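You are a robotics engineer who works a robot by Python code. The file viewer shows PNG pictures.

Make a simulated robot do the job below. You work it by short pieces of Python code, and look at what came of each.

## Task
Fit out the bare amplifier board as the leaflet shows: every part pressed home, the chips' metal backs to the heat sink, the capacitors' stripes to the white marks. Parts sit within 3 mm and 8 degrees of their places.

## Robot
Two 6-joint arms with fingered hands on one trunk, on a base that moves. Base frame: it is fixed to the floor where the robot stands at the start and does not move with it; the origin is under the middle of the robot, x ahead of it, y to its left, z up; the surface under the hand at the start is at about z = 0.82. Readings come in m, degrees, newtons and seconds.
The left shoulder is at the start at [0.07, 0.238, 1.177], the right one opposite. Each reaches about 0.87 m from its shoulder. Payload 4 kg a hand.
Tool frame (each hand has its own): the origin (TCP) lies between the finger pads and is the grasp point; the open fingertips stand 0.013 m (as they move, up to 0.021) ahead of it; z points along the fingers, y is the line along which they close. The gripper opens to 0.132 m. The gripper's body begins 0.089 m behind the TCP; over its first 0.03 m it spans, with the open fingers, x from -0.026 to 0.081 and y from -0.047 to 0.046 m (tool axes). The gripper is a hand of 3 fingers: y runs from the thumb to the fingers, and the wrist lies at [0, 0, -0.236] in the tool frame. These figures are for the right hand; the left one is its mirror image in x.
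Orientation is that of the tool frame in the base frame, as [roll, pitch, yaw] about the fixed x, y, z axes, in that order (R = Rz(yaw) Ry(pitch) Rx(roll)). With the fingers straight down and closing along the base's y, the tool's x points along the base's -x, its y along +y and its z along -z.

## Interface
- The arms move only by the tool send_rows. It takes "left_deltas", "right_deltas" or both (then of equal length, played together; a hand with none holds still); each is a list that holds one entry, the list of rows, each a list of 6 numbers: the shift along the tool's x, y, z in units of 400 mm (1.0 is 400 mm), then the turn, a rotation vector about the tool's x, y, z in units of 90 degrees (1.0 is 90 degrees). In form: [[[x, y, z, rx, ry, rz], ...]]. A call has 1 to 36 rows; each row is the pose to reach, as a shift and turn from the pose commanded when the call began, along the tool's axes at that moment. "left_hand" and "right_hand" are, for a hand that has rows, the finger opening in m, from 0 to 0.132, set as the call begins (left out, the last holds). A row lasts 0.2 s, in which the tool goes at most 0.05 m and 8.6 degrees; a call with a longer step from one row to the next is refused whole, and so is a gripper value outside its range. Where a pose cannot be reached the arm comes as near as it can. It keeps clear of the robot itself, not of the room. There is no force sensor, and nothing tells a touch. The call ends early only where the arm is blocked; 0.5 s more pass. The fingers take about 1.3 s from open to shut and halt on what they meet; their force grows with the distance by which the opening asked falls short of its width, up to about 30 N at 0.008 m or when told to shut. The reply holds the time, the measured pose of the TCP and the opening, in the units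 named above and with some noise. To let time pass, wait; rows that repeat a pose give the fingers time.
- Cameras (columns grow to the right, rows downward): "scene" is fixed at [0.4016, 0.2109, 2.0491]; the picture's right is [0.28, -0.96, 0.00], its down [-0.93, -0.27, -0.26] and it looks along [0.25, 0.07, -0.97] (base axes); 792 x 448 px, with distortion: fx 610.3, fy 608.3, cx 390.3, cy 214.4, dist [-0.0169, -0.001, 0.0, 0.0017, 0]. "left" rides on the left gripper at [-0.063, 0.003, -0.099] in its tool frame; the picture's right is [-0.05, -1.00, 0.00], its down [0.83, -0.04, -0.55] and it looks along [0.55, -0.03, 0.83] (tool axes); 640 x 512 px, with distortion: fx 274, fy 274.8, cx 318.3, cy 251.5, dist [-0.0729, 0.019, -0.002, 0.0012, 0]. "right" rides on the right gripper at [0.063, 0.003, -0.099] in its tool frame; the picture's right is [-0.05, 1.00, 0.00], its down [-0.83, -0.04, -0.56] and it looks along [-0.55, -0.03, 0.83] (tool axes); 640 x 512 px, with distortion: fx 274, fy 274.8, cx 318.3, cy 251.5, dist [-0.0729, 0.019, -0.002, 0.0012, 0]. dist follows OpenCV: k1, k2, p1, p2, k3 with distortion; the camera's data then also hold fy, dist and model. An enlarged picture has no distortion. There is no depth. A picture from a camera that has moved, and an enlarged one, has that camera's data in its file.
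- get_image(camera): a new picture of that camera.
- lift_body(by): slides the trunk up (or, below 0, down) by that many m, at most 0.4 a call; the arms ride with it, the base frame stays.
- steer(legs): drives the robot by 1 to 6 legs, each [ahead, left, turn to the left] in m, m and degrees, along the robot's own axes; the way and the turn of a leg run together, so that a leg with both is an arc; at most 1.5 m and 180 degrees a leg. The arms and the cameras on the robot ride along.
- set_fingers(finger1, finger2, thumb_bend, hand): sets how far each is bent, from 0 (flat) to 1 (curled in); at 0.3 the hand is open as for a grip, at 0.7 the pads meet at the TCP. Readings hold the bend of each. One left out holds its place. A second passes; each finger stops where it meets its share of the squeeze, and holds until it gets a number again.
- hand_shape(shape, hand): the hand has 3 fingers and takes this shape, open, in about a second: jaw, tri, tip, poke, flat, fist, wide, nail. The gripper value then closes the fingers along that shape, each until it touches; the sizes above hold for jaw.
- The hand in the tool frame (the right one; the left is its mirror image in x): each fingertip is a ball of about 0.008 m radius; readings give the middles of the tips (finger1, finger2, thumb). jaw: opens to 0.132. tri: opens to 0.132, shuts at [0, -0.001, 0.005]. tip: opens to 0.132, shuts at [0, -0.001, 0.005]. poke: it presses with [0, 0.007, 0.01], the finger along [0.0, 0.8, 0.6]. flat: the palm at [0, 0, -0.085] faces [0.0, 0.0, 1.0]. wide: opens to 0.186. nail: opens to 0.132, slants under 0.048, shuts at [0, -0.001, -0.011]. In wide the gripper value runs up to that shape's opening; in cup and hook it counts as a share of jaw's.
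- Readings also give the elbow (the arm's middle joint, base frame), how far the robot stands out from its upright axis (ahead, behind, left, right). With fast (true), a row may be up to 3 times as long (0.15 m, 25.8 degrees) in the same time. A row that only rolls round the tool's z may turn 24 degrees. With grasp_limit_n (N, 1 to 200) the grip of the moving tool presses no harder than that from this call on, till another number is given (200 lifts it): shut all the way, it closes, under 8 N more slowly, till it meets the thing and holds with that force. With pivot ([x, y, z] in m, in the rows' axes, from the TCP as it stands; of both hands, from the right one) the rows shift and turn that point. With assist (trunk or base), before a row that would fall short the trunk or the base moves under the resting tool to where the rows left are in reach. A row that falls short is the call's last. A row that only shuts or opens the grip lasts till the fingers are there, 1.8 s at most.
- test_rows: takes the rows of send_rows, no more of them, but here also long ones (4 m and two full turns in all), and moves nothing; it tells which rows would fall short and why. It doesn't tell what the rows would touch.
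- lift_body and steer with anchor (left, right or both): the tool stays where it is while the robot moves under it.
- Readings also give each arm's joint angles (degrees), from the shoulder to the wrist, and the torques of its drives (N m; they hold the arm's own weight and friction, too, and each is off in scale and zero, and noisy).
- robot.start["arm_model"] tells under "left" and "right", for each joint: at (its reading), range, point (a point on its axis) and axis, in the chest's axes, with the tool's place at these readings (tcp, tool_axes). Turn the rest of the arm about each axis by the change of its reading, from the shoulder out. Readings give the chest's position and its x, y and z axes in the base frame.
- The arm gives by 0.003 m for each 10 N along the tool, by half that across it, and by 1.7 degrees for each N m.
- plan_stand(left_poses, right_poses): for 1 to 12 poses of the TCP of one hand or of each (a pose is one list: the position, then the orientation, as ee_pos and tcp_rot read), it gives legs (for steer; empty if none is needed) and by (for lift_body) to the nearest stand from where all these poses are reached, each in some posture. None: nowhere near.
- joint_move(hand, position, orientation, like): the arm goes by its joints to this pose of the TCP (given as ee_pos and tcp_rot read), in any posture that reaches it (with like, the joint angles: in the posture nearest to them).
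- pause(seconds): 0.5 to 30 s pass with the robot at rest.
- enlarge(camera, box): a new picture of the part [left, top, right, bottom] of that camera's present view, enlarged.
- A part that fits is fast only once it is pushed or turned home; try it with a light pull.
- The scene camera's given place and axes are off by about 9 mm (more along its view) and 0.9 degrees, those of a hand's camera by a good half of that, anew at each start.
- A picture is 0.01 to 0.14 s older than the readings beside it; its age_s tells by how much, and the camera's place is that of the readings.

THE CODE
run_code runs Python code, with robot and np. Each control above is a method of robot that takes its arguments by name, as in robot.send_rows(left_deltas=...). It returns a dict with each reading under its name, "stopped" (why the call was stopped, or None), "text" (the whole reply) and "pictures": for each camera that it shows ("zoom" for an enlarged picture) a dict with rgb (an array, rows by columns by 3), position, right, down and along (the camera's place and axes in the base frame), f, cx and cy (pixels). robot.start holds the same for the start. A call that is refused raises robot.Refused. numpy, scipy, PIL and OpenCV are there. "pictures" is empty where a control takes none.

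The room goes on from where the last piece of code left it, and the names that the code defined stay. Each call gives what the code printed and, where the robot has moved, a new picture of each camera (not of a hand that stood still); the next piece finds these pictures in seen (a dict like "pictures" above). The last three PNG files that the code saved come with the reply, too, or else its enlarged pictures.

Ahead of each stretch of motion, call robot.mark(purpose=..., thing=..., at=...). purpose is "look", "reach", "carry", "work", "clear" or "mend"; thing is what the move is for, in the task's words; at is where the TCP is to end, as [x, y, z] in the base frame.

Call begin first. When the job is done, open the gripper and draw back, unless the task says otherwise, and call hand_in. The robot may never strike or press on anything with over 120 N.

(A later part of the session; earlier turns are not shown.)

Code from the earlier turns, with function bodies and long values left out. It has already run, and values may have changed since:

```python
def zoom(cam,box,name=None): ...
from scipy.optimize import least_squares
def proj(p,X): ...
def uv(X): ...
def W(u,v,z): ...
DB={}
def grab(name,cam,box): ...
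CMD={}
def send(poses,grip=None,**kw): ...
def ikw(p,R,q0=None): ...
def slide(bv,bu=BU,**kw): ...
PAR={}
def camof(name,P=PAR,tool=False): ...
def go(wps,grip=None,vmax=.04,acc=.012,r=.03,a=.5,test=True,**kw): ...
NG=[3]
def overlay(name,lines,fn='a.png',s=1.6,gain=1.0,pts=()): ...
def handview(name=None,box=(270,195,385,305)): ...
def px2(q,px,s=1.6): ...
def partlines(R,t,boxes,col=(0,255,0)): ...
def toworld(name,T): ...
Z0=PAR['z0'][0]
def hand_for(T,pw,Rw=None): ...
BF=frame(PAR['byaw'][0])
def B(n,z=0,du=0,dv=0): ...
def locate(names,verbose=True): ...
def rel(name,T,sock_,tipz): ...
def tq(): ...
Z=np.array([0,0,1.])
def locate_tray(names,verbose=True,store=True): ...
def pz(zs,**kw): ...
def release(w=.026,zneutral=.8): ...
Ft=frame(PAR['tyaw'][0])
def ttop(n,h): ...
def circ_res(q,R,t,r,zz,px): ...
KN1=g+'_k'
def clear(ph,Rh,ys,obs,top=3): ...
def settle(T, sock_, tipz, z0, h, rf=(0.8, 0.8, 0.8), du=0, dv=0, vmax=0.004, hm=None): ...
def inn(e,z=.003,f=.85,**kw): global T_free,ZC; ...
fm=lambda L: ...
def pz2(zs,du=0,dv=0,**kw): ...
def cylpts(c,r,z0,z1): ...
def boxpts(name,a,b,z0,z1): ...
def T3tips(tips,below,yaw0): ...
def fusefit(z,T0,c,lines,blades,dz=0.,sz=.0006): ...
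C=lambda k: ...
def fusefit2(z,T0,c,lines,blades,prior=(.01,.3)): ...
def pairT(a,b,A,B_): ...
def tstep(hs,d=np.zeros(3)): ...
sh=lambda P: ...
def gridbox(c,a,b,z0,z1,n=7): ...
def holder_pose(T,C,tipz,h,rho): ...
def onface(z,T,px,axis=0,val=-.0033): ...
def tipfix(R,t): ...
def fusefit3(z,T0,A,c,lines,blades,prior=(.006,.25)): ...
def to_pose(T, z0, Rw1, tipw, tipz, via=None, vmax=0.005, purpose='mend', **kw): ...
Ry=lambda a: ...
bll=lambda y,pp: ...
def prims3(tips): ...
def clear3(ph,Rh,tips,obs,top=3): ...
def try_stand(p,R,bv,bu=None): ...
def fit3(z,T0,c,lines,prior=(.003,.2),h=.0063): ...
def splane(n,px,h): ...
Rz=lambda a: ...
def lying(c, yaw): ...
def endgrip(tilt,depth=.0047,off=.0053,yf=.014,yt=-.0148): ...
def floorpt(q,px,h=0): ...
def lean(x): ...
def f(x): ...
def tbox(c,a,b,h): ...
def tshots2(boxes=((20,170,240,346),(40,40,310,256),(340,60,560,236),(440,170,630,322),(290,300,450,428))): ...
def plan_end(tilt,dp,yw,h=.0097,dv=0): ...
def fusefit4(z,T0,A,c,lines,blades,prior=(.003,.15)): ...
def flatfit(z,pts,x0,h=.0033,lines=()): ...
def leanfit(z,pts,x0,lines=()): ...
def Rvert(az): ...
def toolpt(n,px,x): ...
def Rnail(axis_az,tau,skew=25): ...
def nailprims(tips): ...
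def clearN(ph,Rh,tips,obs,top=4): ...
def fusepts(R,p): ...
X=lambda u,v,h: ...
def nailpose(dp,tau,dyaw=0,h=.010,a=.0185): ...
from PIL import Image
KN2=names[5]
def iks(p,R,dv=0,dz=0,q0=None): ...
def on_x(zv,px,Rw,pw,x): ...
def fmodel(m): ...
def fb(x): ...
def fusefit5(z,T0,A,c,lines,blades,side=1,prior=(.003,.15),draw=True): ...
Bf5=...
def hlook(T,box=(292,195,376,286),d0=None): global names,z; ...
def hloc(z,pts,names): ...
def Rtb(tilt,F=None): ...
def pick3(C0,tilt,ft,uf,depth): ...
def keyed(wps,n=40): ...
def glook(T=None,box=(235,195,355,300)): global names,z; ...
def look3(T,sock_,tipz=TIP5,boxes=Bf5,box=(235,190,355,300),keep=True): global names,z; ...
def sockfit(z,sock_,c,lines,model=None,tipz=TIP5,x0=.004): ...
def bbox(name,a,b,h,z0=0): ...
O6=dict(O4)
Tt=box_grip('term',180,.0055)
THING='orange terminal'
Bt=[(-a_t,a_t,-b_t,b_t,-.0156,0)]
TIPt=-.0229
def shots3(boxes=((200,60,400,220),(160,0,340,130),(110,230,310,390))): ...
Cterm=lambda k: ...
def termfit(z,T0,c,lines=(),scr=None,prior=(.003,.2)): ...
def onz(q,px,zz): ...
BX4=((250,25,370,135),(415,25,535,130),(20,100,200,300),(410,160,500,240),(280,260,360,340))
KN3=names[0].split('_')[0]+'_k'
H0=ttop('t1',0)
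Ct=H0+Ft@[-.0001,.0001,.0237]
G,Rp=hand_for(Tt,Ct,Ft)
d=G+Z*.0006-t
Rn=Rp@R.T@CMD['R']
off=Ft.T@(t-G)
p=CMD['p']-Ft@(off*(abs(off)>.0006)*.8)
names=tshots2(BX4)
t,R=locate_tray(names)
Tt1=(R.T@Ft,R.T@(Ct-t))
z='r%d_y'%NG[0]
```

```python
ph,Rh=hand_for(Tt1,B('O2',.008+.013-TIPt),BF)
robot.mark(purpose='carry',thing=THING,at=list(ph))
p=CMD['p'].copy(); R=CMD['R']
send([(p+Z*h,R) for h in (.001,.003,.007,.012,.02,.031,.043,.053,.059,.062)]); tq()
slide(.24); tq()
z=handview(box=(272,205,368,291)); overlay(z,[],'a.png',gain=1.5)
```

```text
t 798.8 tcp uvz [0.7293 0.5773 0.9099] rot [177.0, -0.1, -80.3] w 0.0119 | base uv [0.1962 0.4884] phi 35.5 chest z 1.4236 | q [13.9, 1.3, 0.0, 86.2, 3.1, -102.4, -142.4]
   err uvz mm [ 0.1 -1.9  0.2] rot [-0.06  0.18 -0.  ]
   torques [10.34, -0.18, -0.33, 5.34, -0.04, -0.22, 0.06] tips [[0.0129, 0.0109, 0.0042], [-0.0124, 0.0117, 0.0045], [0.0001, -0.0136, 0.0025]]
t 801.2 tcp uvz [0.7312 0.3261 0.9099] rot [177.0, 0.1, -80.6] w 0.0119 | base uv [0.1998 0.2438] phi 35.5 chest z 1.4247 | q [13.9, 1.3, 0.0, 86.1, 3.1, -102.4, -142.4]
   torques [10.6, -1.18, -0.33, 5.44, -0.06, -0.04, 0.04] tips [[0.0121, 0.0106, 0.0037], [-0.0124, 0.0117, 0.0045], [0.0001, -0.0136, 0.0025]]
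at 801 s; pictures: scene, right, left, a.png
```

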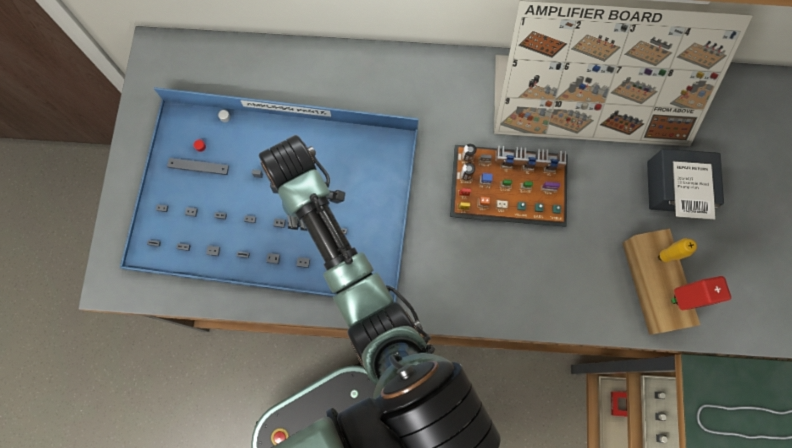

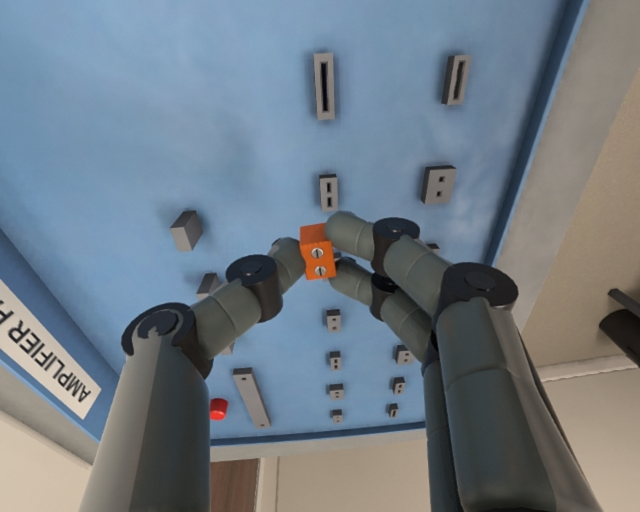

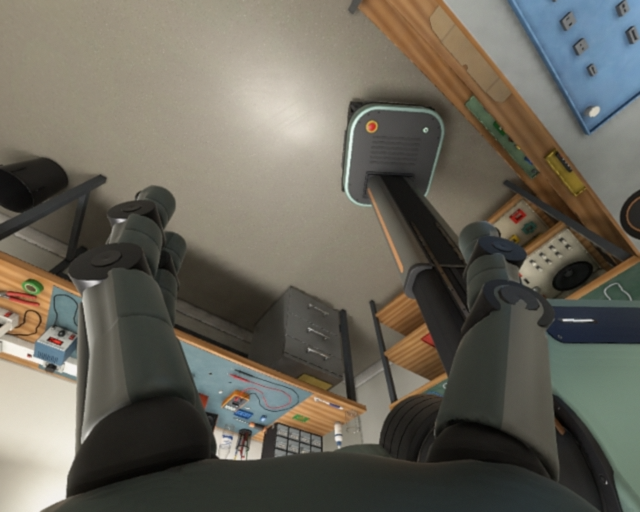

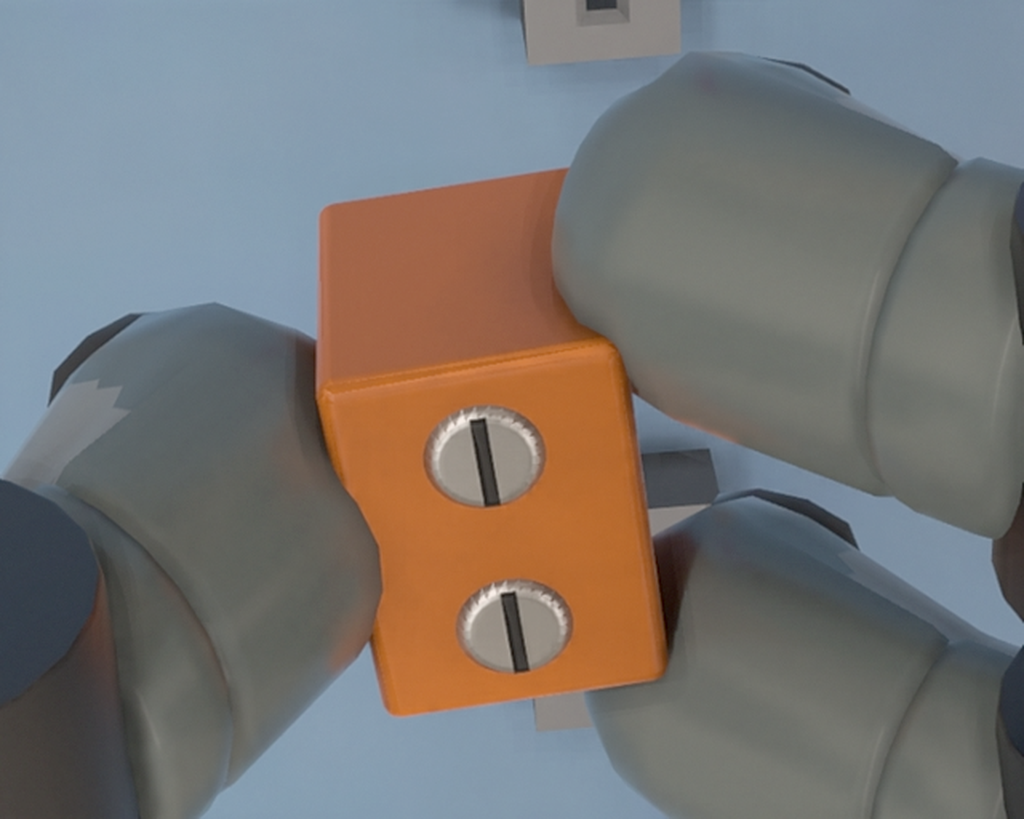

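```python
Tt2=termfit(z,(Tt1[0]@Rz(4),Tt1[1]),{'b+-':(319,205),'t+-':(316,390),'t--':(618,338),'t++':(386,718),'t-+':(668,680)},[('b+-','b--',[(400,191),(560,168)])],scr=[(485,459),(514,629)],prior=(.0015,.1))
ph,Rh=hand_for(Tt2,B('O2',.008+.012-TIPt),BF)
O7=dict(O6); O7['O1']=bbox('O1',.0063,.009,.024,.008)
ps,_=hand_for(Tt2,B('O2',.024),BF); print(ikw(ps,Rh,[-10,50,0,70,60,-70,-160]),clear(ps,Rh,(.019,.019,-.02),O7,4))
robot.mark(purpose='carry',thing=THING,at=list(ph))
go([(ph*[1,1,0]+Z*.91+BF@[-.008,0,0],Rh),(ph,Rh)],vmax=.042,acc=.007,r=.025,a=0); tq()
e,rv=look3(Tt2,'O2',TIPt,Bt,box=(272,205,368,291),keep=False)
```

```text
res [-0.3 -0.1  0.1 -2.8  0.1  0.1  1.5 -0.2 -1.1 -1.5 -0.5  2.4  0.2  1.7 -0.6  0.2  0.5 -0.1 -1.3  0.  -0.  -0.2]
t mm [ 0.9 -0.4 -2.2] sd [0.2 0.  0.3] rot sd [0.4 0.3 0.3]
turn [0.1 0.  5.2] [array([-12.3, -10.2,  -5.3]), array([-11.2,  14.3,  -6.1]), array([13. , -0.4, -5.3])]
(array([ -11.1643,   52.9332,    0.    ,   70.6329,   58.5998,  -70.2233, -156.3762]), np.float64(4.763719956832481e-13)) [(np.float64(6.0), 'FM1', 'th tip'), (np.float64(7.2), 'board', 'f2 nail'), (np.float64(10.9), 'O1', 'f2 tip'), (np.float64(19.3), 'K1', 'f1 tip')]
t 804.7 tcp uvz [ 0.8054 -0.056   0.878 ] rot [177.3, -0.3, -83.7] w 0.012 | base uv [0.1998 0.2439] phi 35.5 chest z 1.4235 | q [-14.3, 56.8, 0.0, 74.8, 62.2, -70.3, -153.7]
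   err uvz mm [1.6 2.4 0.5] rot [-0.18  0.12  0.08]
   torques [3.4, 12.75, -0.3, 2.45, -0.15, -0.04, 0.12] tips [[0.0115, 0.0105, 0.0034], [-0.0124, 0.0117, 0.0045], [0.0001, -0.0136, 0.0025]]
   located: n 82 rms mm 0.09 d [-1.   1.5  0. ] [ 0.03 -0.25 -0.39] sd [0.07 0.09 0.11] tcp [804.4 -54.5 878. ]
   tip rel socket mm [ 0.7  3.9 20.5] rot [-0.1 -0.1 -0.3]
at 805 s; pictures: scene, right, a.png
```

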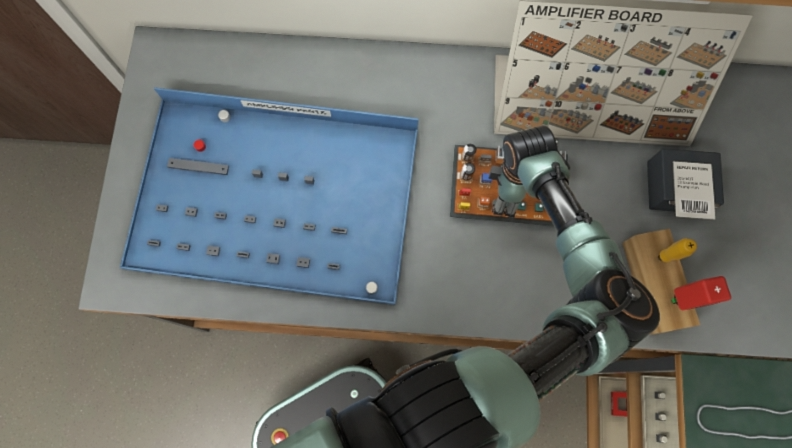

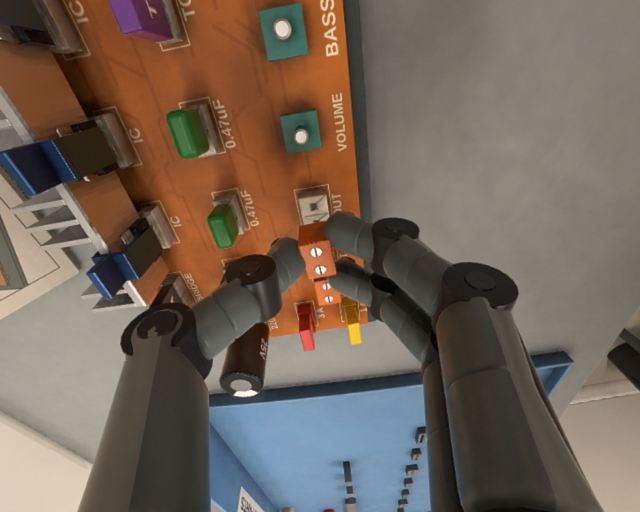

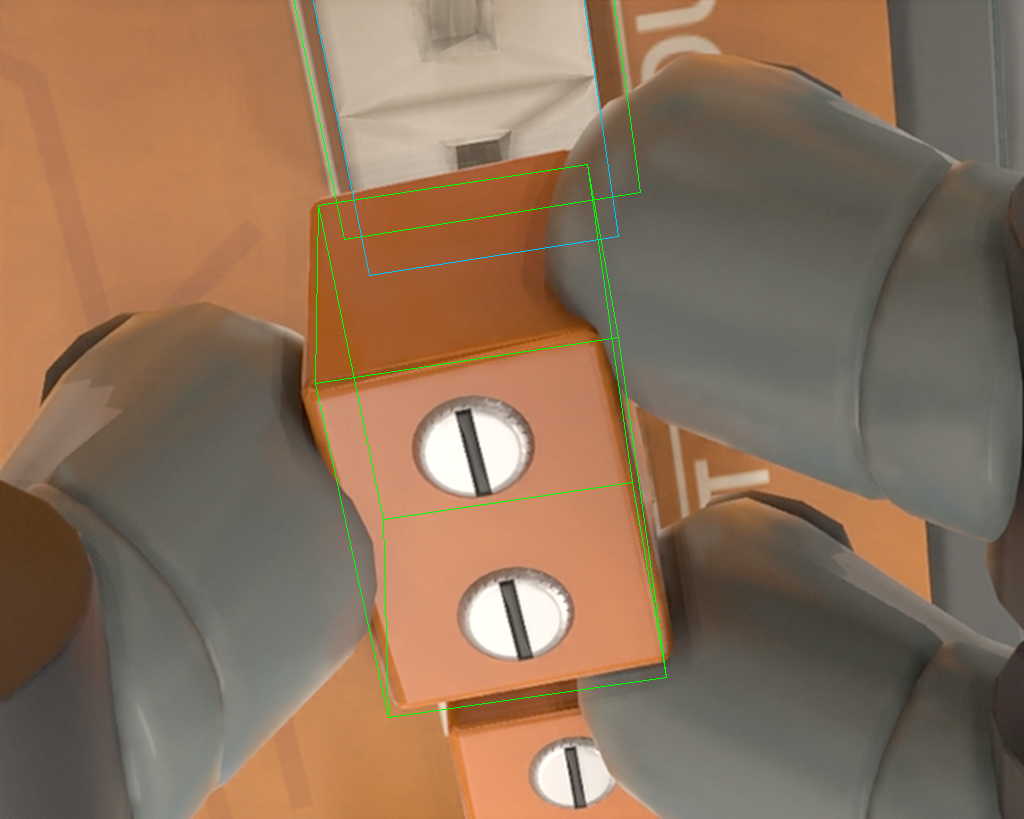

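```python
Tt2=termfit(z,Tt2,{'b+-':(310,202),'t+-':(302,390),'t--':(606,322),'t++':(395,711),'t-+':(676,656)},[('b+-','b--',[(400,184),(560,152)])],scr=[(474,450),(516,617)],prior=(.0015,.1))
e,rv=rel(z,Tt2,'O2',TIPt)
settle(Tt2,'O2',TIPt,z,.0098,rf=(.9,.9,1.1),hm=.015)
e,rv=look3(Tt2,'O2',TIPt,Bt,box=(272,205,368,291)); tq()
```

```text
res [-1.   0.1  0.9 -3.5 -1.9  0.5  2.1 -0.6 -1.4  0.8  0.8  2.2  0.7  1.6  0.3  0.7  0.2 -0.1  0.3 -0.   0.1 -0.6]
t mm [ 1.2 -0.5 -1.7] sd [0.2 0.  0.3] rot sd [0.4 0.3 0.3]
turn [-0.2  0.2  8.4] [array([-12.6,  -8.6,  -4.7]), array([-10.4,  15.3,  -5.6]), array([12.9, -0.8, -4.8])]
   tip rel socket mm [ 0.6  3.5 20.1] rot [-0.5  0.   2.9]
t 806.7 tcp uvz [ 0.8042 -0.0598  0.8669] rot [177.4, 0.3, -86.7] w 0.0121 | base uv [0.1998 0.2439] phi 35.5 chest z 1.4235 | q [-13.3, 55.4, 0.0, 72.2, 61.9, -69.3, -152.9]
   err uvz mm [ 0.9  2.2 -0.3] rot [-0.04 -0.    0.28]
   located: n 66 rms mm 0.1 d [0.6 1.6 0.6] [-0.11 -0.23 -0.59] sd [0.07 0.07 0.13] tcp [804.7 -58.3 867.5]
   tip rel socket mm [ 0.9 -0.1  9.5] rot [-0.1 -0.1 -0.3]
   torques [4.24, 12.06, -0.25, 2.39, -0.15, -0.21, 0.1] tips [[0.0115, 0.0105, 0.0034], [-0.0124, 0.0117, 0.0045], [0.0001, -0.0136, 0.0025]]
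at 807 s; pictures: scene, right, a.png
```

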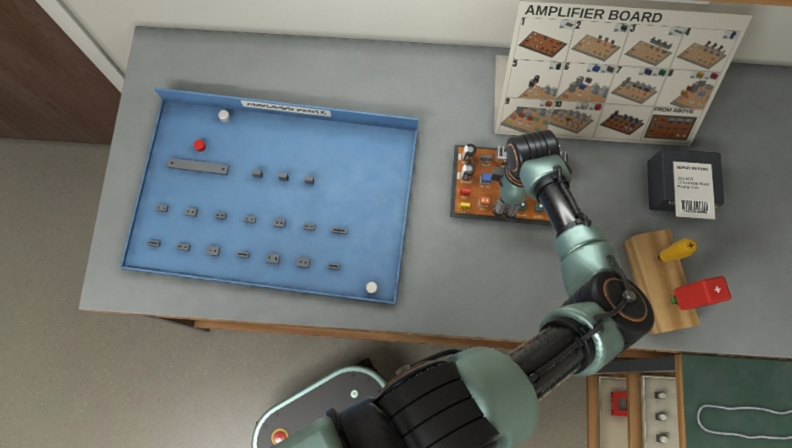

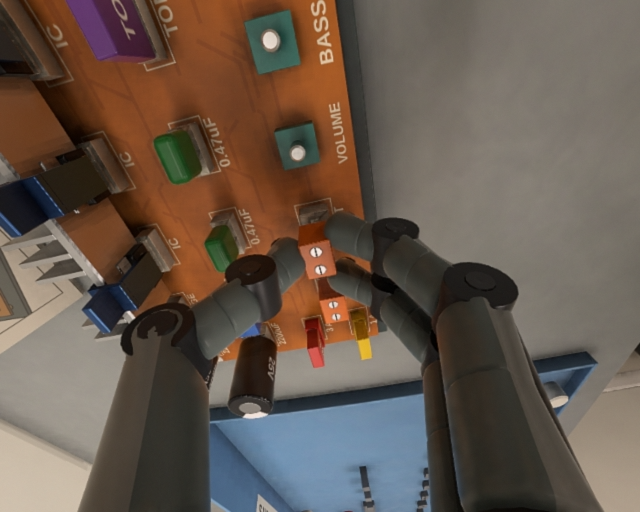

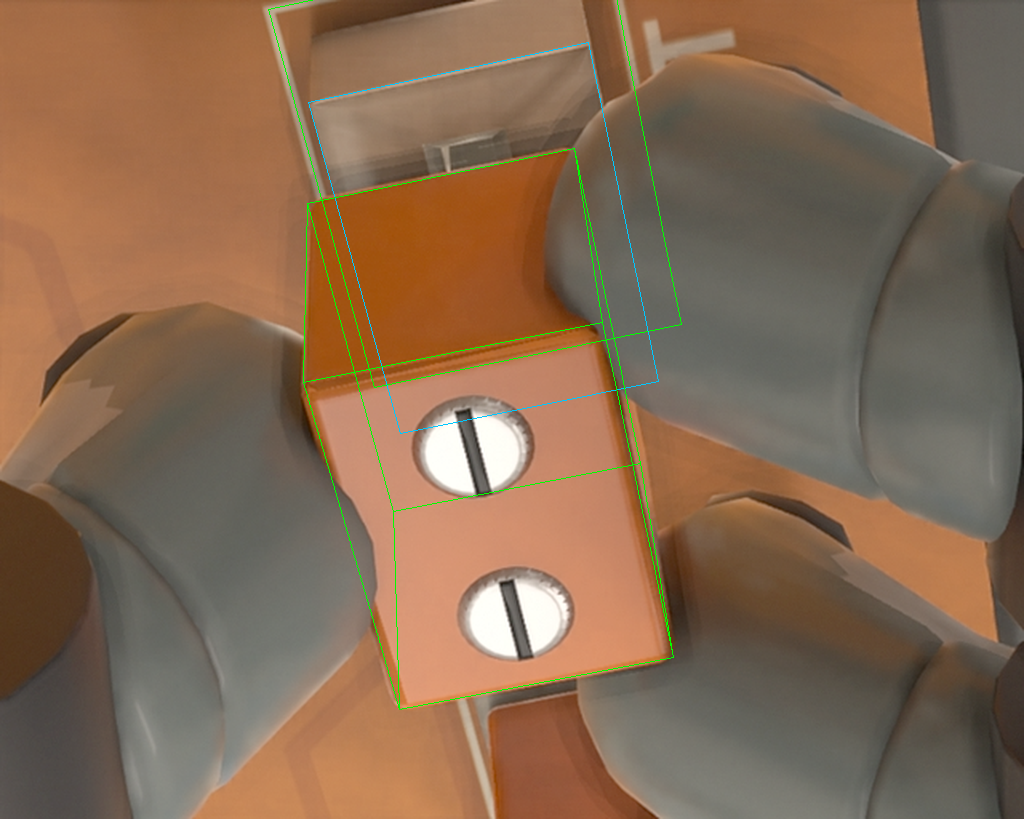

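```python
inn(e,.0025,f=1.3)
e,rv=look3(Tt2,'O2',TIPt,Bt,box=(272,205,368,291)); tq()
```

```text
t 808.3 tcp uvz [ 0.8037 -0.0592  0.8632] rot [177.5, 0.3, -86.8] w 0.0119 | base uv [0.1998 0.2439] phi 35.5 chest z 1.4241 | q [-13.0, 54.7, 0.0, 71.5, 61.3, -69.0, -153.4]
   err uvz mm [1.6 2.6 3. ] rot [-0.06 -0.1   0.18]
   hand pushes with uvz N [-0.1 -0.7 -7.3]
   located: n 68 rms mm 0.08 d [-0.3  1.4  0.4] [-0.12 -0.29 -0.49] sd [0.06 0.08 0.14] tcp [803.4 -57.9 863.6]
   tip rel socket mm [-0.4  0.2  5.6] rot [-0.1 -0.3 -0.3]
   torques [2.27, 9.73, -0.38, 0.98, -0.28, -0.24, -0.03] tips [[0.0122, 0.0103, 0.0039], [-0.0117, 0.0102, 0.0035], [0.0, -0.012, 0.0021]]
at 808 s; pictures: scene, right, a.png
```

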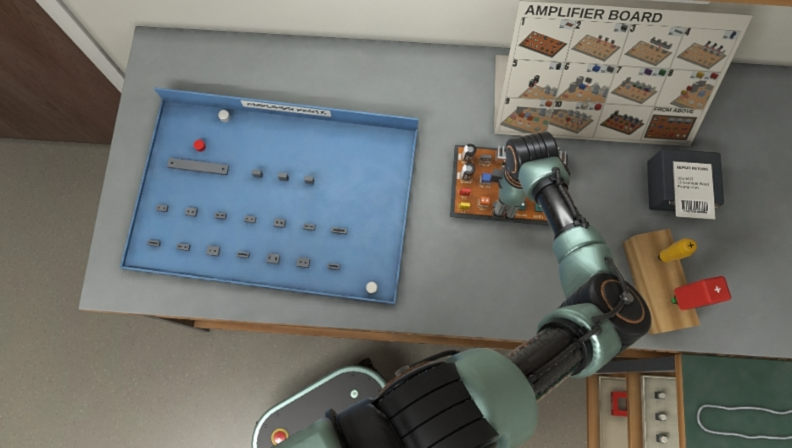

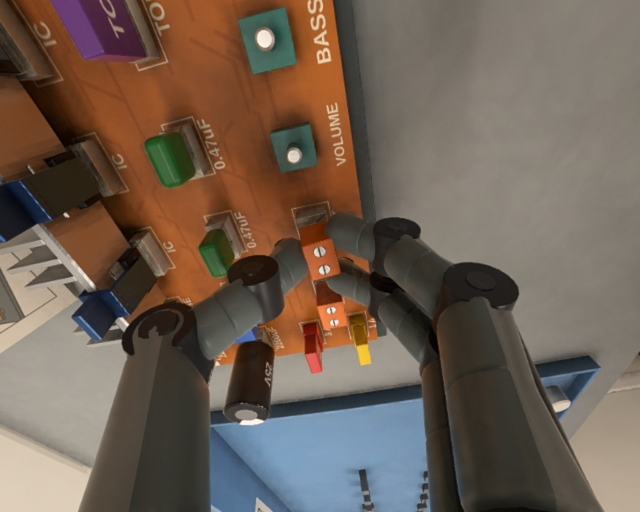

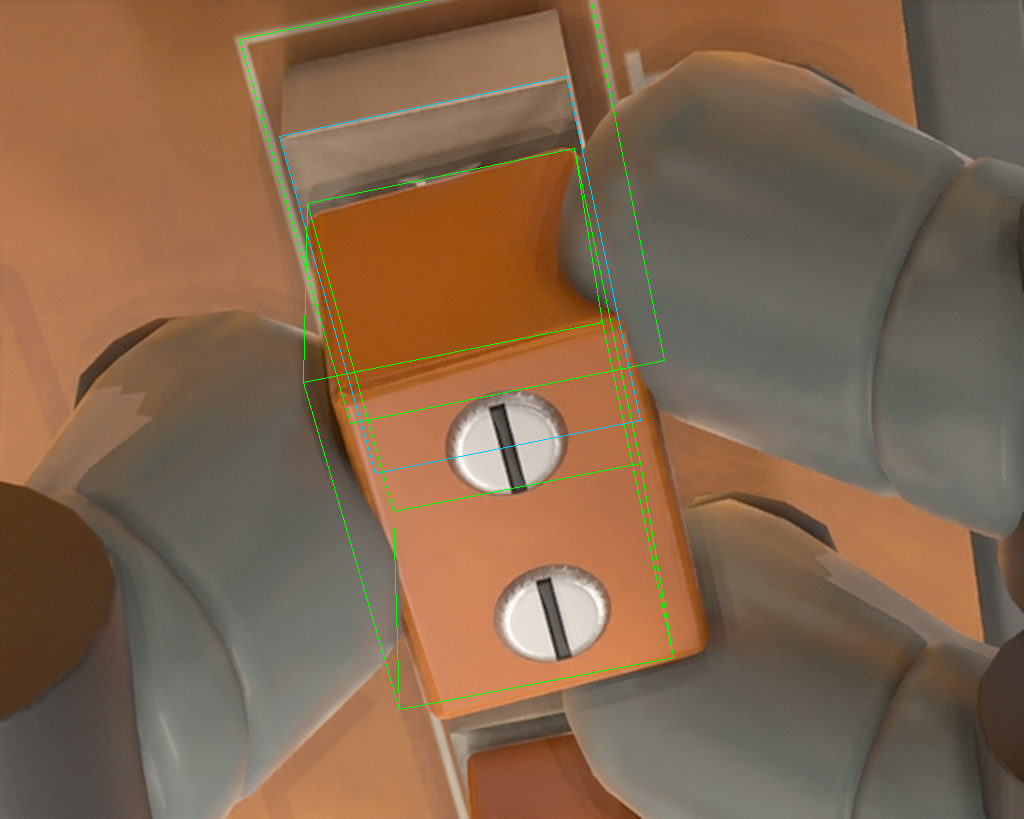

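```python
Rw,pw=sockfit(z,'O2',{'b+-':(309,213),'b--':(572,146),'t+-':(329,396),'t--':(632,313),'t++':(438,721),'t-+':(712,649)},[],model=Cterm,tipz=TIPt,x0=.006)
```

```text
res [-0.5  1.2  0.5 -1.   1.3 -0.9 -1.1  0.6 -0.   0.2 -0.6  0.1 -0.9 -0.5 -0.1 -2.   0.6]
   tip mm [-0.2 -0.2  6.8] sd z 0.27 rot [-0.2 -4.5  1.4]
at 808 s; pictures: none, as the robot has not moved
```

```python
pz2([2.3,1.8,.8,-.2,-1.2,-2.2,-3.2,-4.2,-5.2,-6.2],du=1.3,dv=0)
e,rv=look3(Tt2,'O2',TIPt,Bt,box=(272,205,368,291)); tq(); overlay(z,partlines(BF,B('O2',.024),Bt),'a.png',gain=1.5)
```

```text
t 810.6 tcp uvz [ 0.8025 -0.0593  0.8577] rot [177.6, 0.2, -86.7] w 0.0132 | base uv [0.1999 0.2439] phi 35.5 chest z 1.4241 | q [-11.2, 53.1, 0.0, 69.4, 59.8, -69.2, -154.8]
   err uvz mm [-0.8  2.6  6.2] rot [-0.17 -0.19  0.28]
   hand pushes with uvz N [  0.   -0.  -13.9]
   located: n 59 rms mm 0.08 d [ 2.1  1.6 -0.4] [-0.14 -0.26 -0.65] sd [0.06 0.08 0.16] tcp [804.7 -57.7 857.3]
   tip rel socket mm [ 0.9  0.3 -0.6] rot [-0.2 -0.3 -0.4]
   torques [0.78, 7.21, -0.36, 0.4, -0.21, -0.09, -0.07] tips [[0.0122, 0.0103, 0.0039], [-0.0116, 0.0086, 0.0036], [-0.0005, -0.0111, 0.0014]]
at 811 s; pictures: scene, right, a.png
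```

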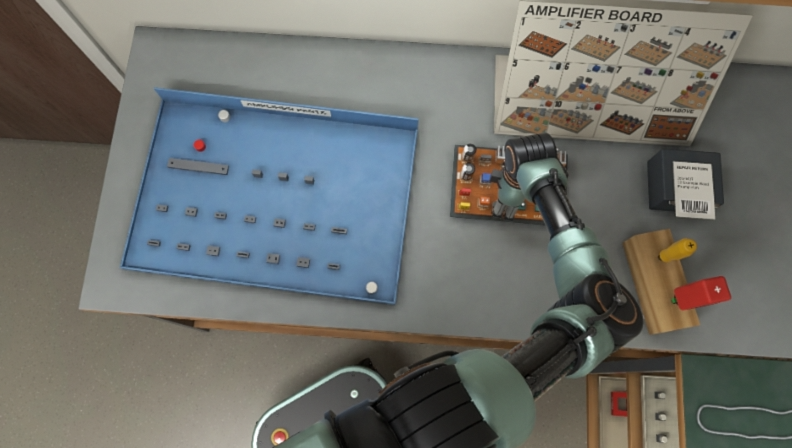

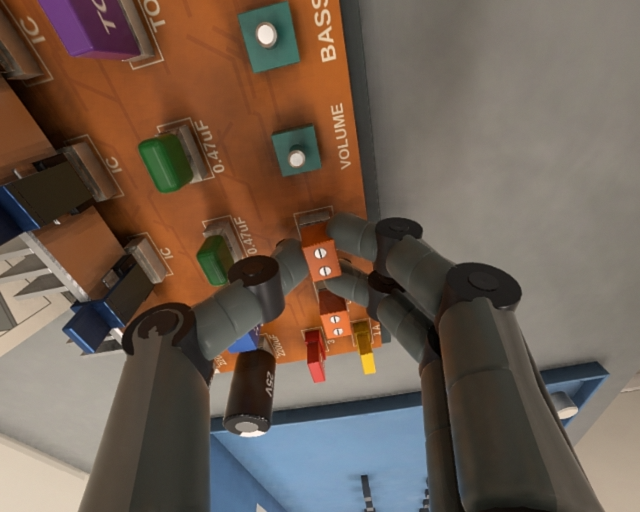

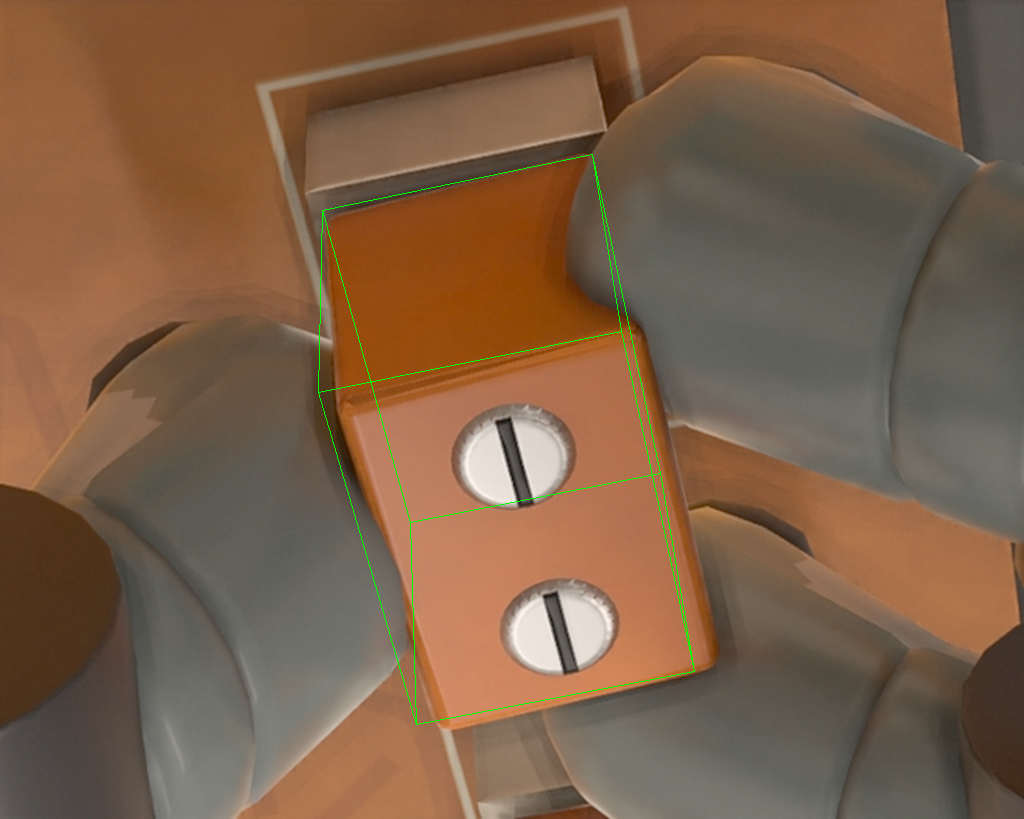

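```python
pz2([-6.8,-7.6,-8],du=1.0,dv=0)
pz([-5,-2,.5,2,3.2])
e,rv=look3(Tt2,'O2',TIPt,Bt,box=(272,205,368,291)); tq(); overlay(z,partlines(BF,B('O2',.024),Bt),'a.png',gain=1.5)
```

```text
t 811.3 tcp uvz [ 0.8057 -0.0583  0.8573] rot [177.5, 0.2, -86.8] w 0.0133 | base uv [0.1998 0.2439] phi 35.5 chest z 1.4241 | q [-10.7, 52.8, 0.0, 68.8, 59.6, -69.4, -155.2]
   err uvz mm [1.3 3.6 7.6] rot [-0.16 -0.09  0.18]
   hand pushes with uvz N [  2.4  -1.2 -14.5]
t 812.5 tcp uvz [ 0.8043 -0.0584  0.8589] rot [177.4, 0.3, -86.9] w 0.0115 | base uv [0.1999 0.2439] phi 35.5 chest z 1.4241 | q [-12.1, 53.8, 0.0, 70.4, 60.6, -69.2, -154.1]
   err uvz mm [-0.   3.4 -2. ] rot [-0.04 -0.    0.08]
   hand pushes with uvz N [-0.3 -2.3  4.1]
   located: n 62 rms mm 0.1 d [ 0.5  0.7 -0.3] [-0.1  -0.23 -0.56] sd [0.06 0.09 0.16] tcp [804.8 -57.8 858.6]
   tip rel socket mm [1.  0.3 0.6] rot [-0.  -0.1 -0.5]
   torques [3.42, 14.7, -0.3, 2.23, -0.5, -0.36, 0.0] tips [[0.0125, 0.0106, 0.0039], [-0.0131, 0.0091, 0.0036], [0.0003, -0.0121, 0.0018]]
at 813 s; pictures: scene, left, a.png
```

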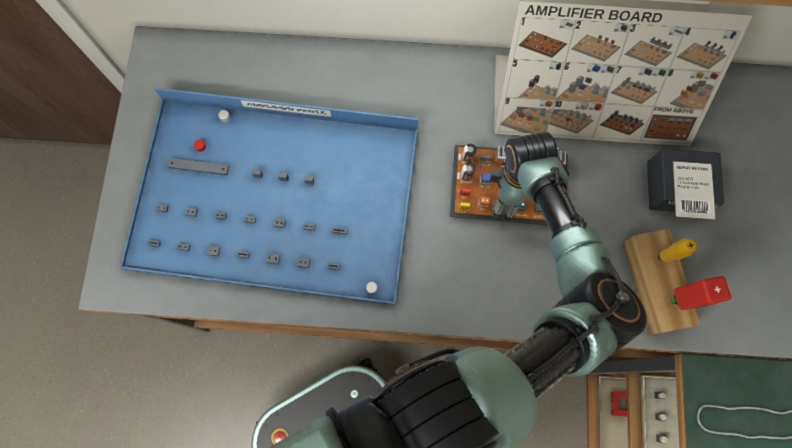

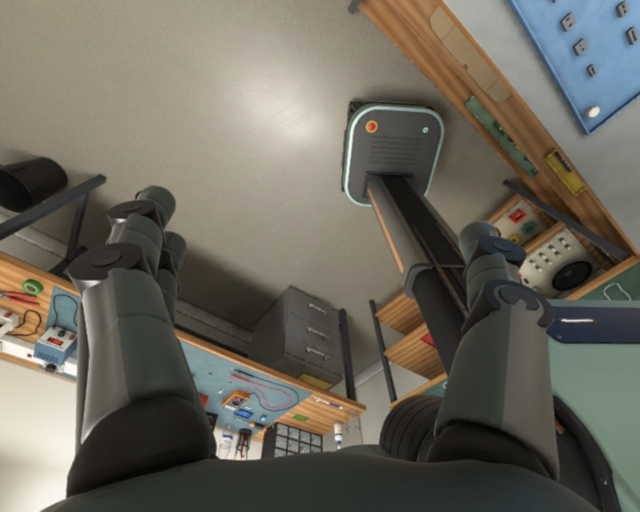

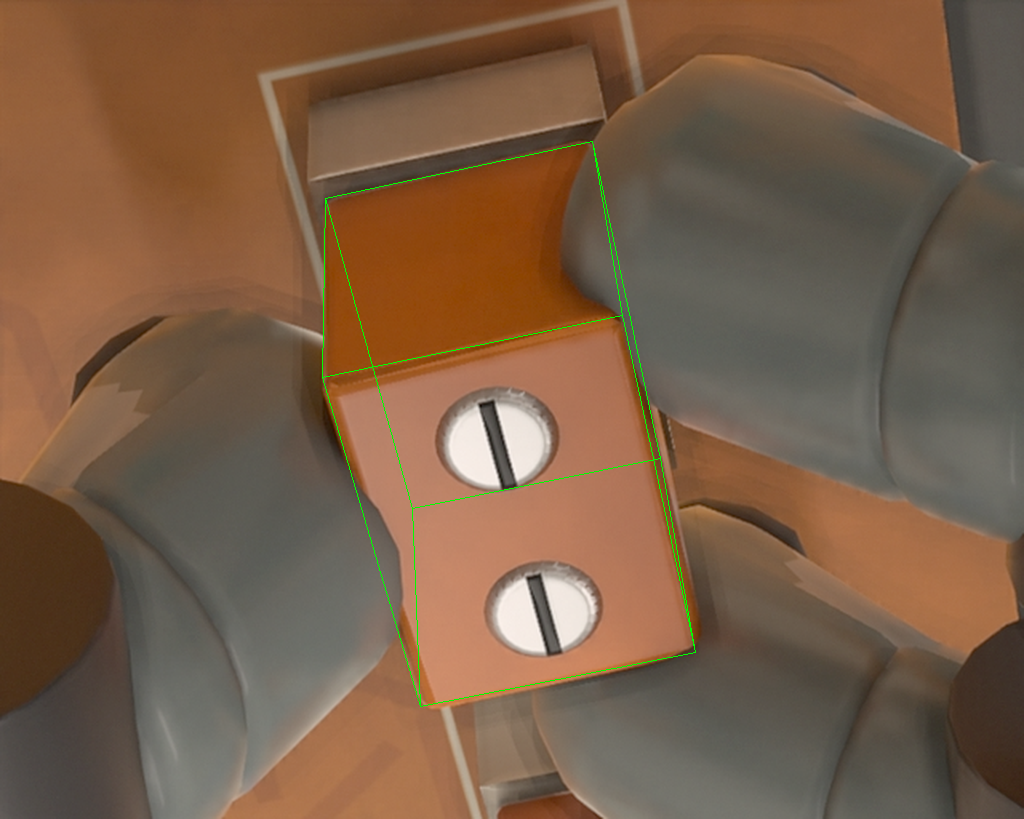

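```python
g=names[0].split('_')[0]; SH1=g+'_s1'; grab(SH1,'right',[255,110,345,190]); overlay(SH1,[],'a.png',gain=1.3)
SH2=g+'_s2'; grab(SH2,'right',[220,0,320,80]); overlay(SH2,[],'b.png',gain=1.3)
p_=zoom('scene',[490,60,730,150]); Image.fromarray(p_['rgb']).save('c.png')
print(KN1,KN2,KN3,PAR['p_red'],[k for k in PAR if k.startswith('p_')])
```

```text
r132_k r299_t4 r349_k [0.741  0.7462 0.8395] ['p_c3_tabp', 'p_c3_tabm', 'p_c3_bmp', 'p_c3_bmm', 'p_sk_tm', 'p_sk_tp', 'p_sk_bm', 'p_sk_fm', 'p_sk_fp', 'p_sk_gm', 'p_sk_gp', 'p_red', 'p_clip1', 'p_clip3', 'p_vol', 'p_bass', 'p_treb', 'p_sh1', 'p_sh2', 'p_w1']
at 813 s; pictures: a.png, b.png, c.png
```

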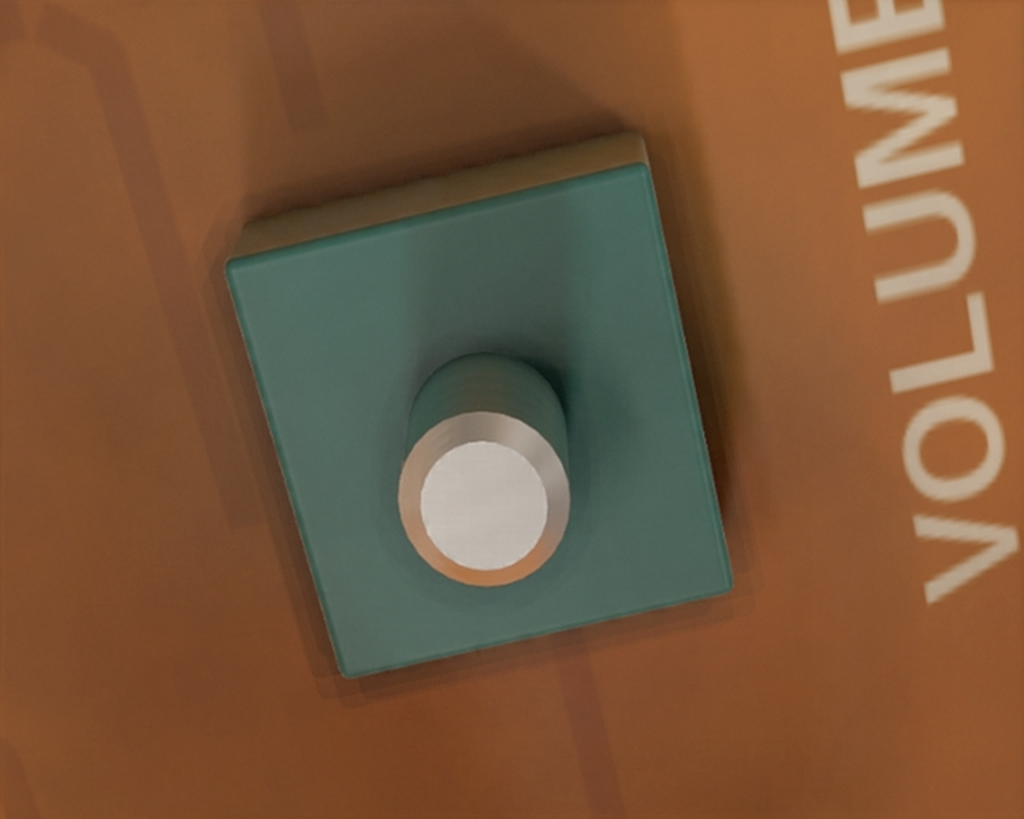

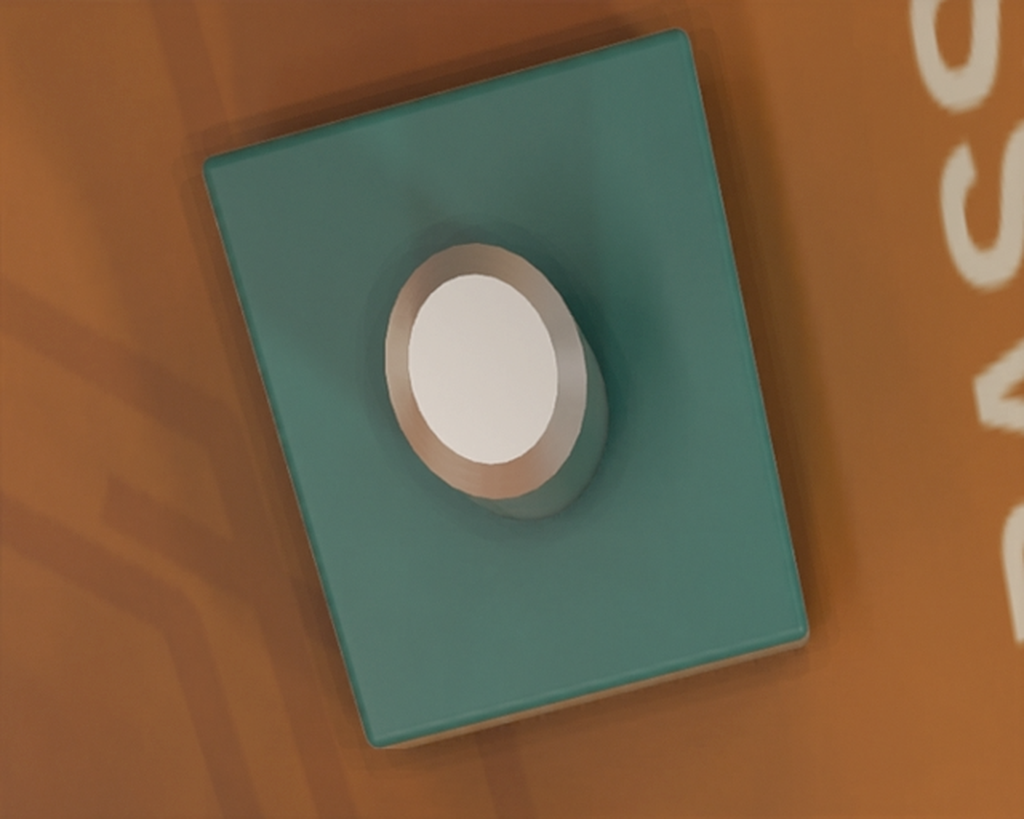

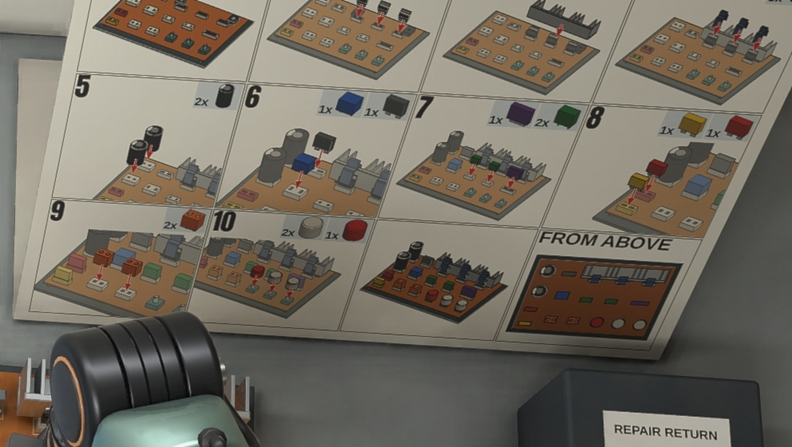

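```python
def fsh(x):
    a,h0,r,h1,rt,hc=x[:6]; out=[]
    for nm,k,dx,cor,bot,top,ch,base in ((SH1,'K1',x[6:8],{(1,-1):(226,261),(-1,-1):(650,160),(-1,1):(734,590),(1,1):(342,681)},{(1,-1):(243,222),(-1,-1):(641,129)},[(420,505),(484,441),(548,503),(484,571)],[(398,498),(484,412),(570,497),(486,587)],[(487,352),(440,368),(540,372)]),
        (SH2,'K2',x[8:10],{(1,-1):(201,160),(-1,-1):(688,26),(-1,1):(810,639),(1,1):(367,750)},{},[(409,360),(475,274),(558,378),(490,464)],[(385,355),(474,242),(587,380),(496,498)],[(527,519),(608,420),(585,490)])):
        q=camof(nm); c=B(k,0,*dx)
        for (sx,sy),px in cor.items(): out+=list((proj(q,c+BF@[sx*a,sy*a,h0])[0]-px2(q,px))/2)
        for (sx,sy),px in bot.items(): out+=list((proj(q,c+BF@[sx*a,sy*a,0])[0]-px2(q,px))/2)
        out+=[circ_res(q,BF,c,rt,h1,px) for px in top]+[circ_res(q,BF,c,r,hc,px) for px in ch]+[circ_res(q,BF,c,r,h0,px) for px in base]
    return np.array(out)
s=least_squares(fsh,[.008,.006,.003,.017,.0022,.016,0,0,0,0],x_scale=.001); print((s.x*1000).round(2),np.abs(s.fun).max().round(1)); SHM=s.x
for k in ('p_vol','p_bass','p_treb','p_sh1','p_sh2','p_w1','p_red'): print(k,uv(PAR[k]),(BF.T@(PAR[k]-B('K1',0))*1000).round(1))
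overlay(KN1,[],'a.png',gain=1.4); overlay(KN2,[],'b.png',gain=1.5)
```

```text
[ 7.97  7.86  2.98 18.01  2.21 17.35 -0.17  0.13 -0.22  0.05] 1.3
p_vol [ 0.8042 -0.0993  0.854 ] [-0.2  0.1 17.2]
p_bass [ 0.8045 -0.1352  0.8535] [  0.1 -35.9  16.7]
p_treb [ 0.8046 -0.1713  0.8532] [  0.2 -71.9  16.5]
p_sh1 [ 0.9055 -0.0551  0.8446] [101.2  44.2   7.8]
p_sh2 [ 0.9058 -0.1649  0.8442] [101.3 -65.6   7.5]
p_w1 [0.94 0.54 0.84] [136.5 639.2   3.3]
p_red [0.8729 0.5865 0.8395] [ 69.4 685.8   2.8]
at 813 s; pictures: a.png, b.png
```

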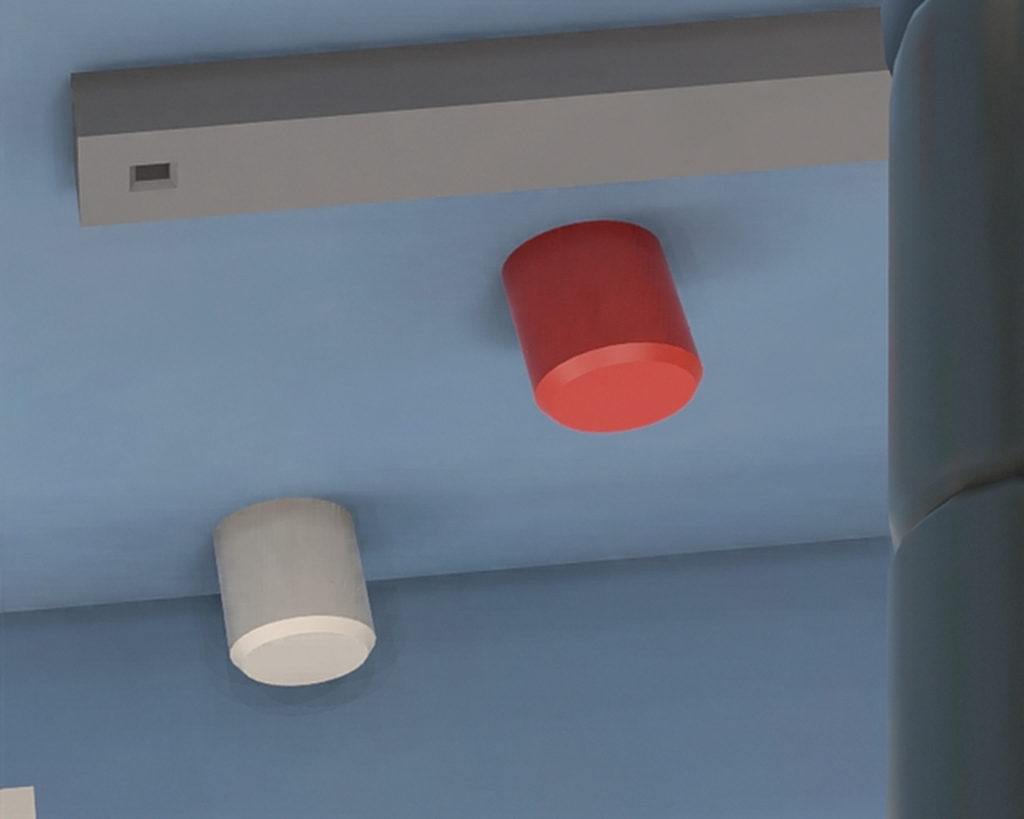

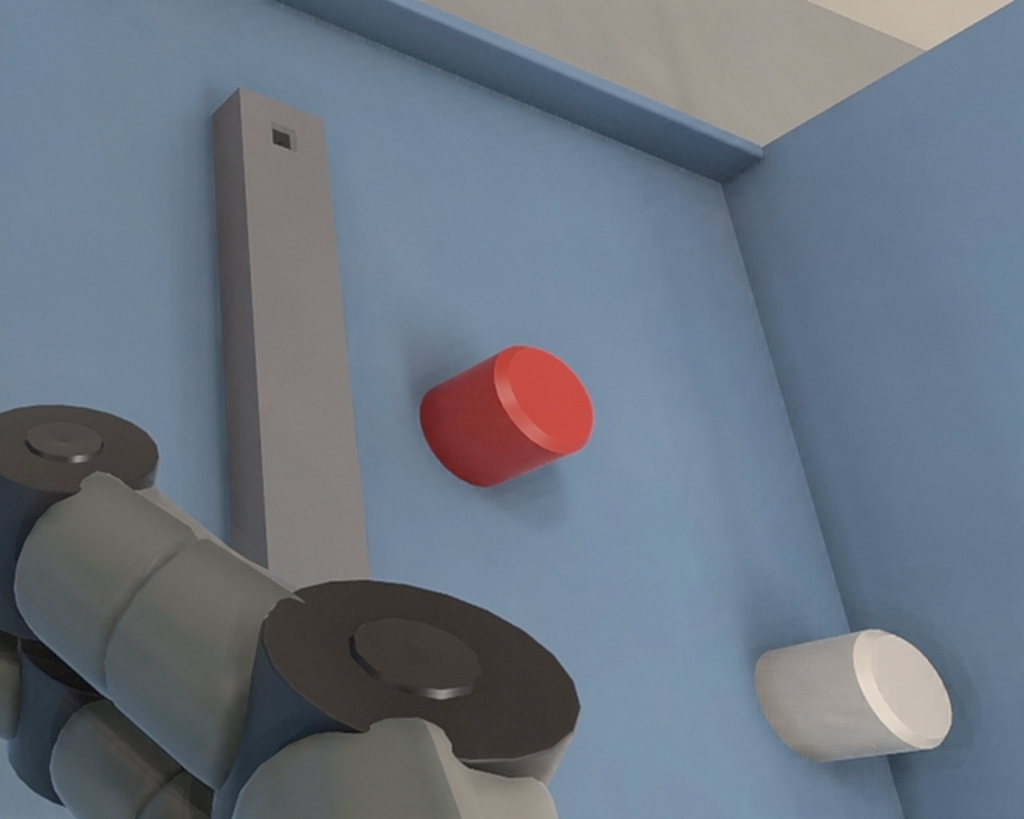

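```python
KO=[(KN3,0,[(171,440),(280,375),(400,397),(557,565),(460,636),(300,597)],[(270,337),(420,363),(540,440),(606,560),(163,420)],[(490,201),(650,250),(782,400)]),
    (KN1,0,[(541,405),(620,361),(694,385),(610,432)],[(535,390),(630,343),(702,368)],[(503,270),(590,220),(655,232)]),
    (KN1,1,[(239,666),(305,632),(368,650),(295,686)],[(231,652),(305,616),(375,636)],[(214,535),(285,498),(350,510)]),
    (KN2,0,[(510,372),(530,347),(593,415),(570,447)],[(494,375),(530,440),(565,456)],[(420,412),(445,465),(484,486)]),
    (KN2,1,[(871,660),(951,710),(925,738)],[(853,655),(880,720),(925,749)],[(755,675),(780,735),(820,760)])]
def fk_(x):
    r,h,rt,hc=x[:4]; out=[]
    for i,(nm,k,top,ch,bot) in enumerate(KO):
        q=camof(nm); dv=x[8+2*i:10+2*i]; c=W(*(x[4+2*k:6+2*k]+dv),Z0)
        out+=[circ_res(q,Ft,c,rt,h,px) for px in top]+[circ_res(q,Ft,c,r,hc,px) for px in ch]+[circ_res(q,Ft,c,r,0,px) for px in bot]+list(dv/.0005)
    return np.array(out)
s=least_squares(fk_,[.01,.015,.0085,.0135,.873,.586,.94,.54]+[0]*10,x_scale=.001); print((s.x*1000).round(2),np.abs(s.fun).max().round(1)); KM=s.x
for nm,pts in ((KN1,[(0,612),(440,574),(880,537)]),(KN2,[(723,183),(810,490),(900,815)])):
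    print([(uv(onz(camof(nm),px,Z0))*1000).round(1).tolist() for px in pts])
```

```text
[ 10.99  16.83   9.55  15.31 872.28 586.32 945.94 546.36   0.04  -0.    -0.4   -0.19  -0.48  -0.19   0.35   0.19   0.48   0.19] 3.0
[[964.7, 500.3, 824.6], [966.9, 571.9, 824.6], [969.4, 644.2, 824.6]]
[[972.1, 685.6, 824.6], [969.2, 598.9, 824.6], [966.1, 528.4, 824.6]]
at 813 s; pictures: none, as the robot has not moved
```

```python
grab('s90_a','scene',[330,255,420,315]); overlay('s90_a',[],'a.png',gain=1.2)
grab('s90_b','scene',[150,75,290,165]); overlay('s90_b',[],'b.png',gain=1.2)
print(DB['s90_a']['rgb'].shape)
r=robot.get_image(camera='right'); Image.fromarray(r['pictures']['right']['rgb']).save('c.png')
```

```text
(447, 792, 3)
at 813 s; pictures: a.png, b.png, c.png
```

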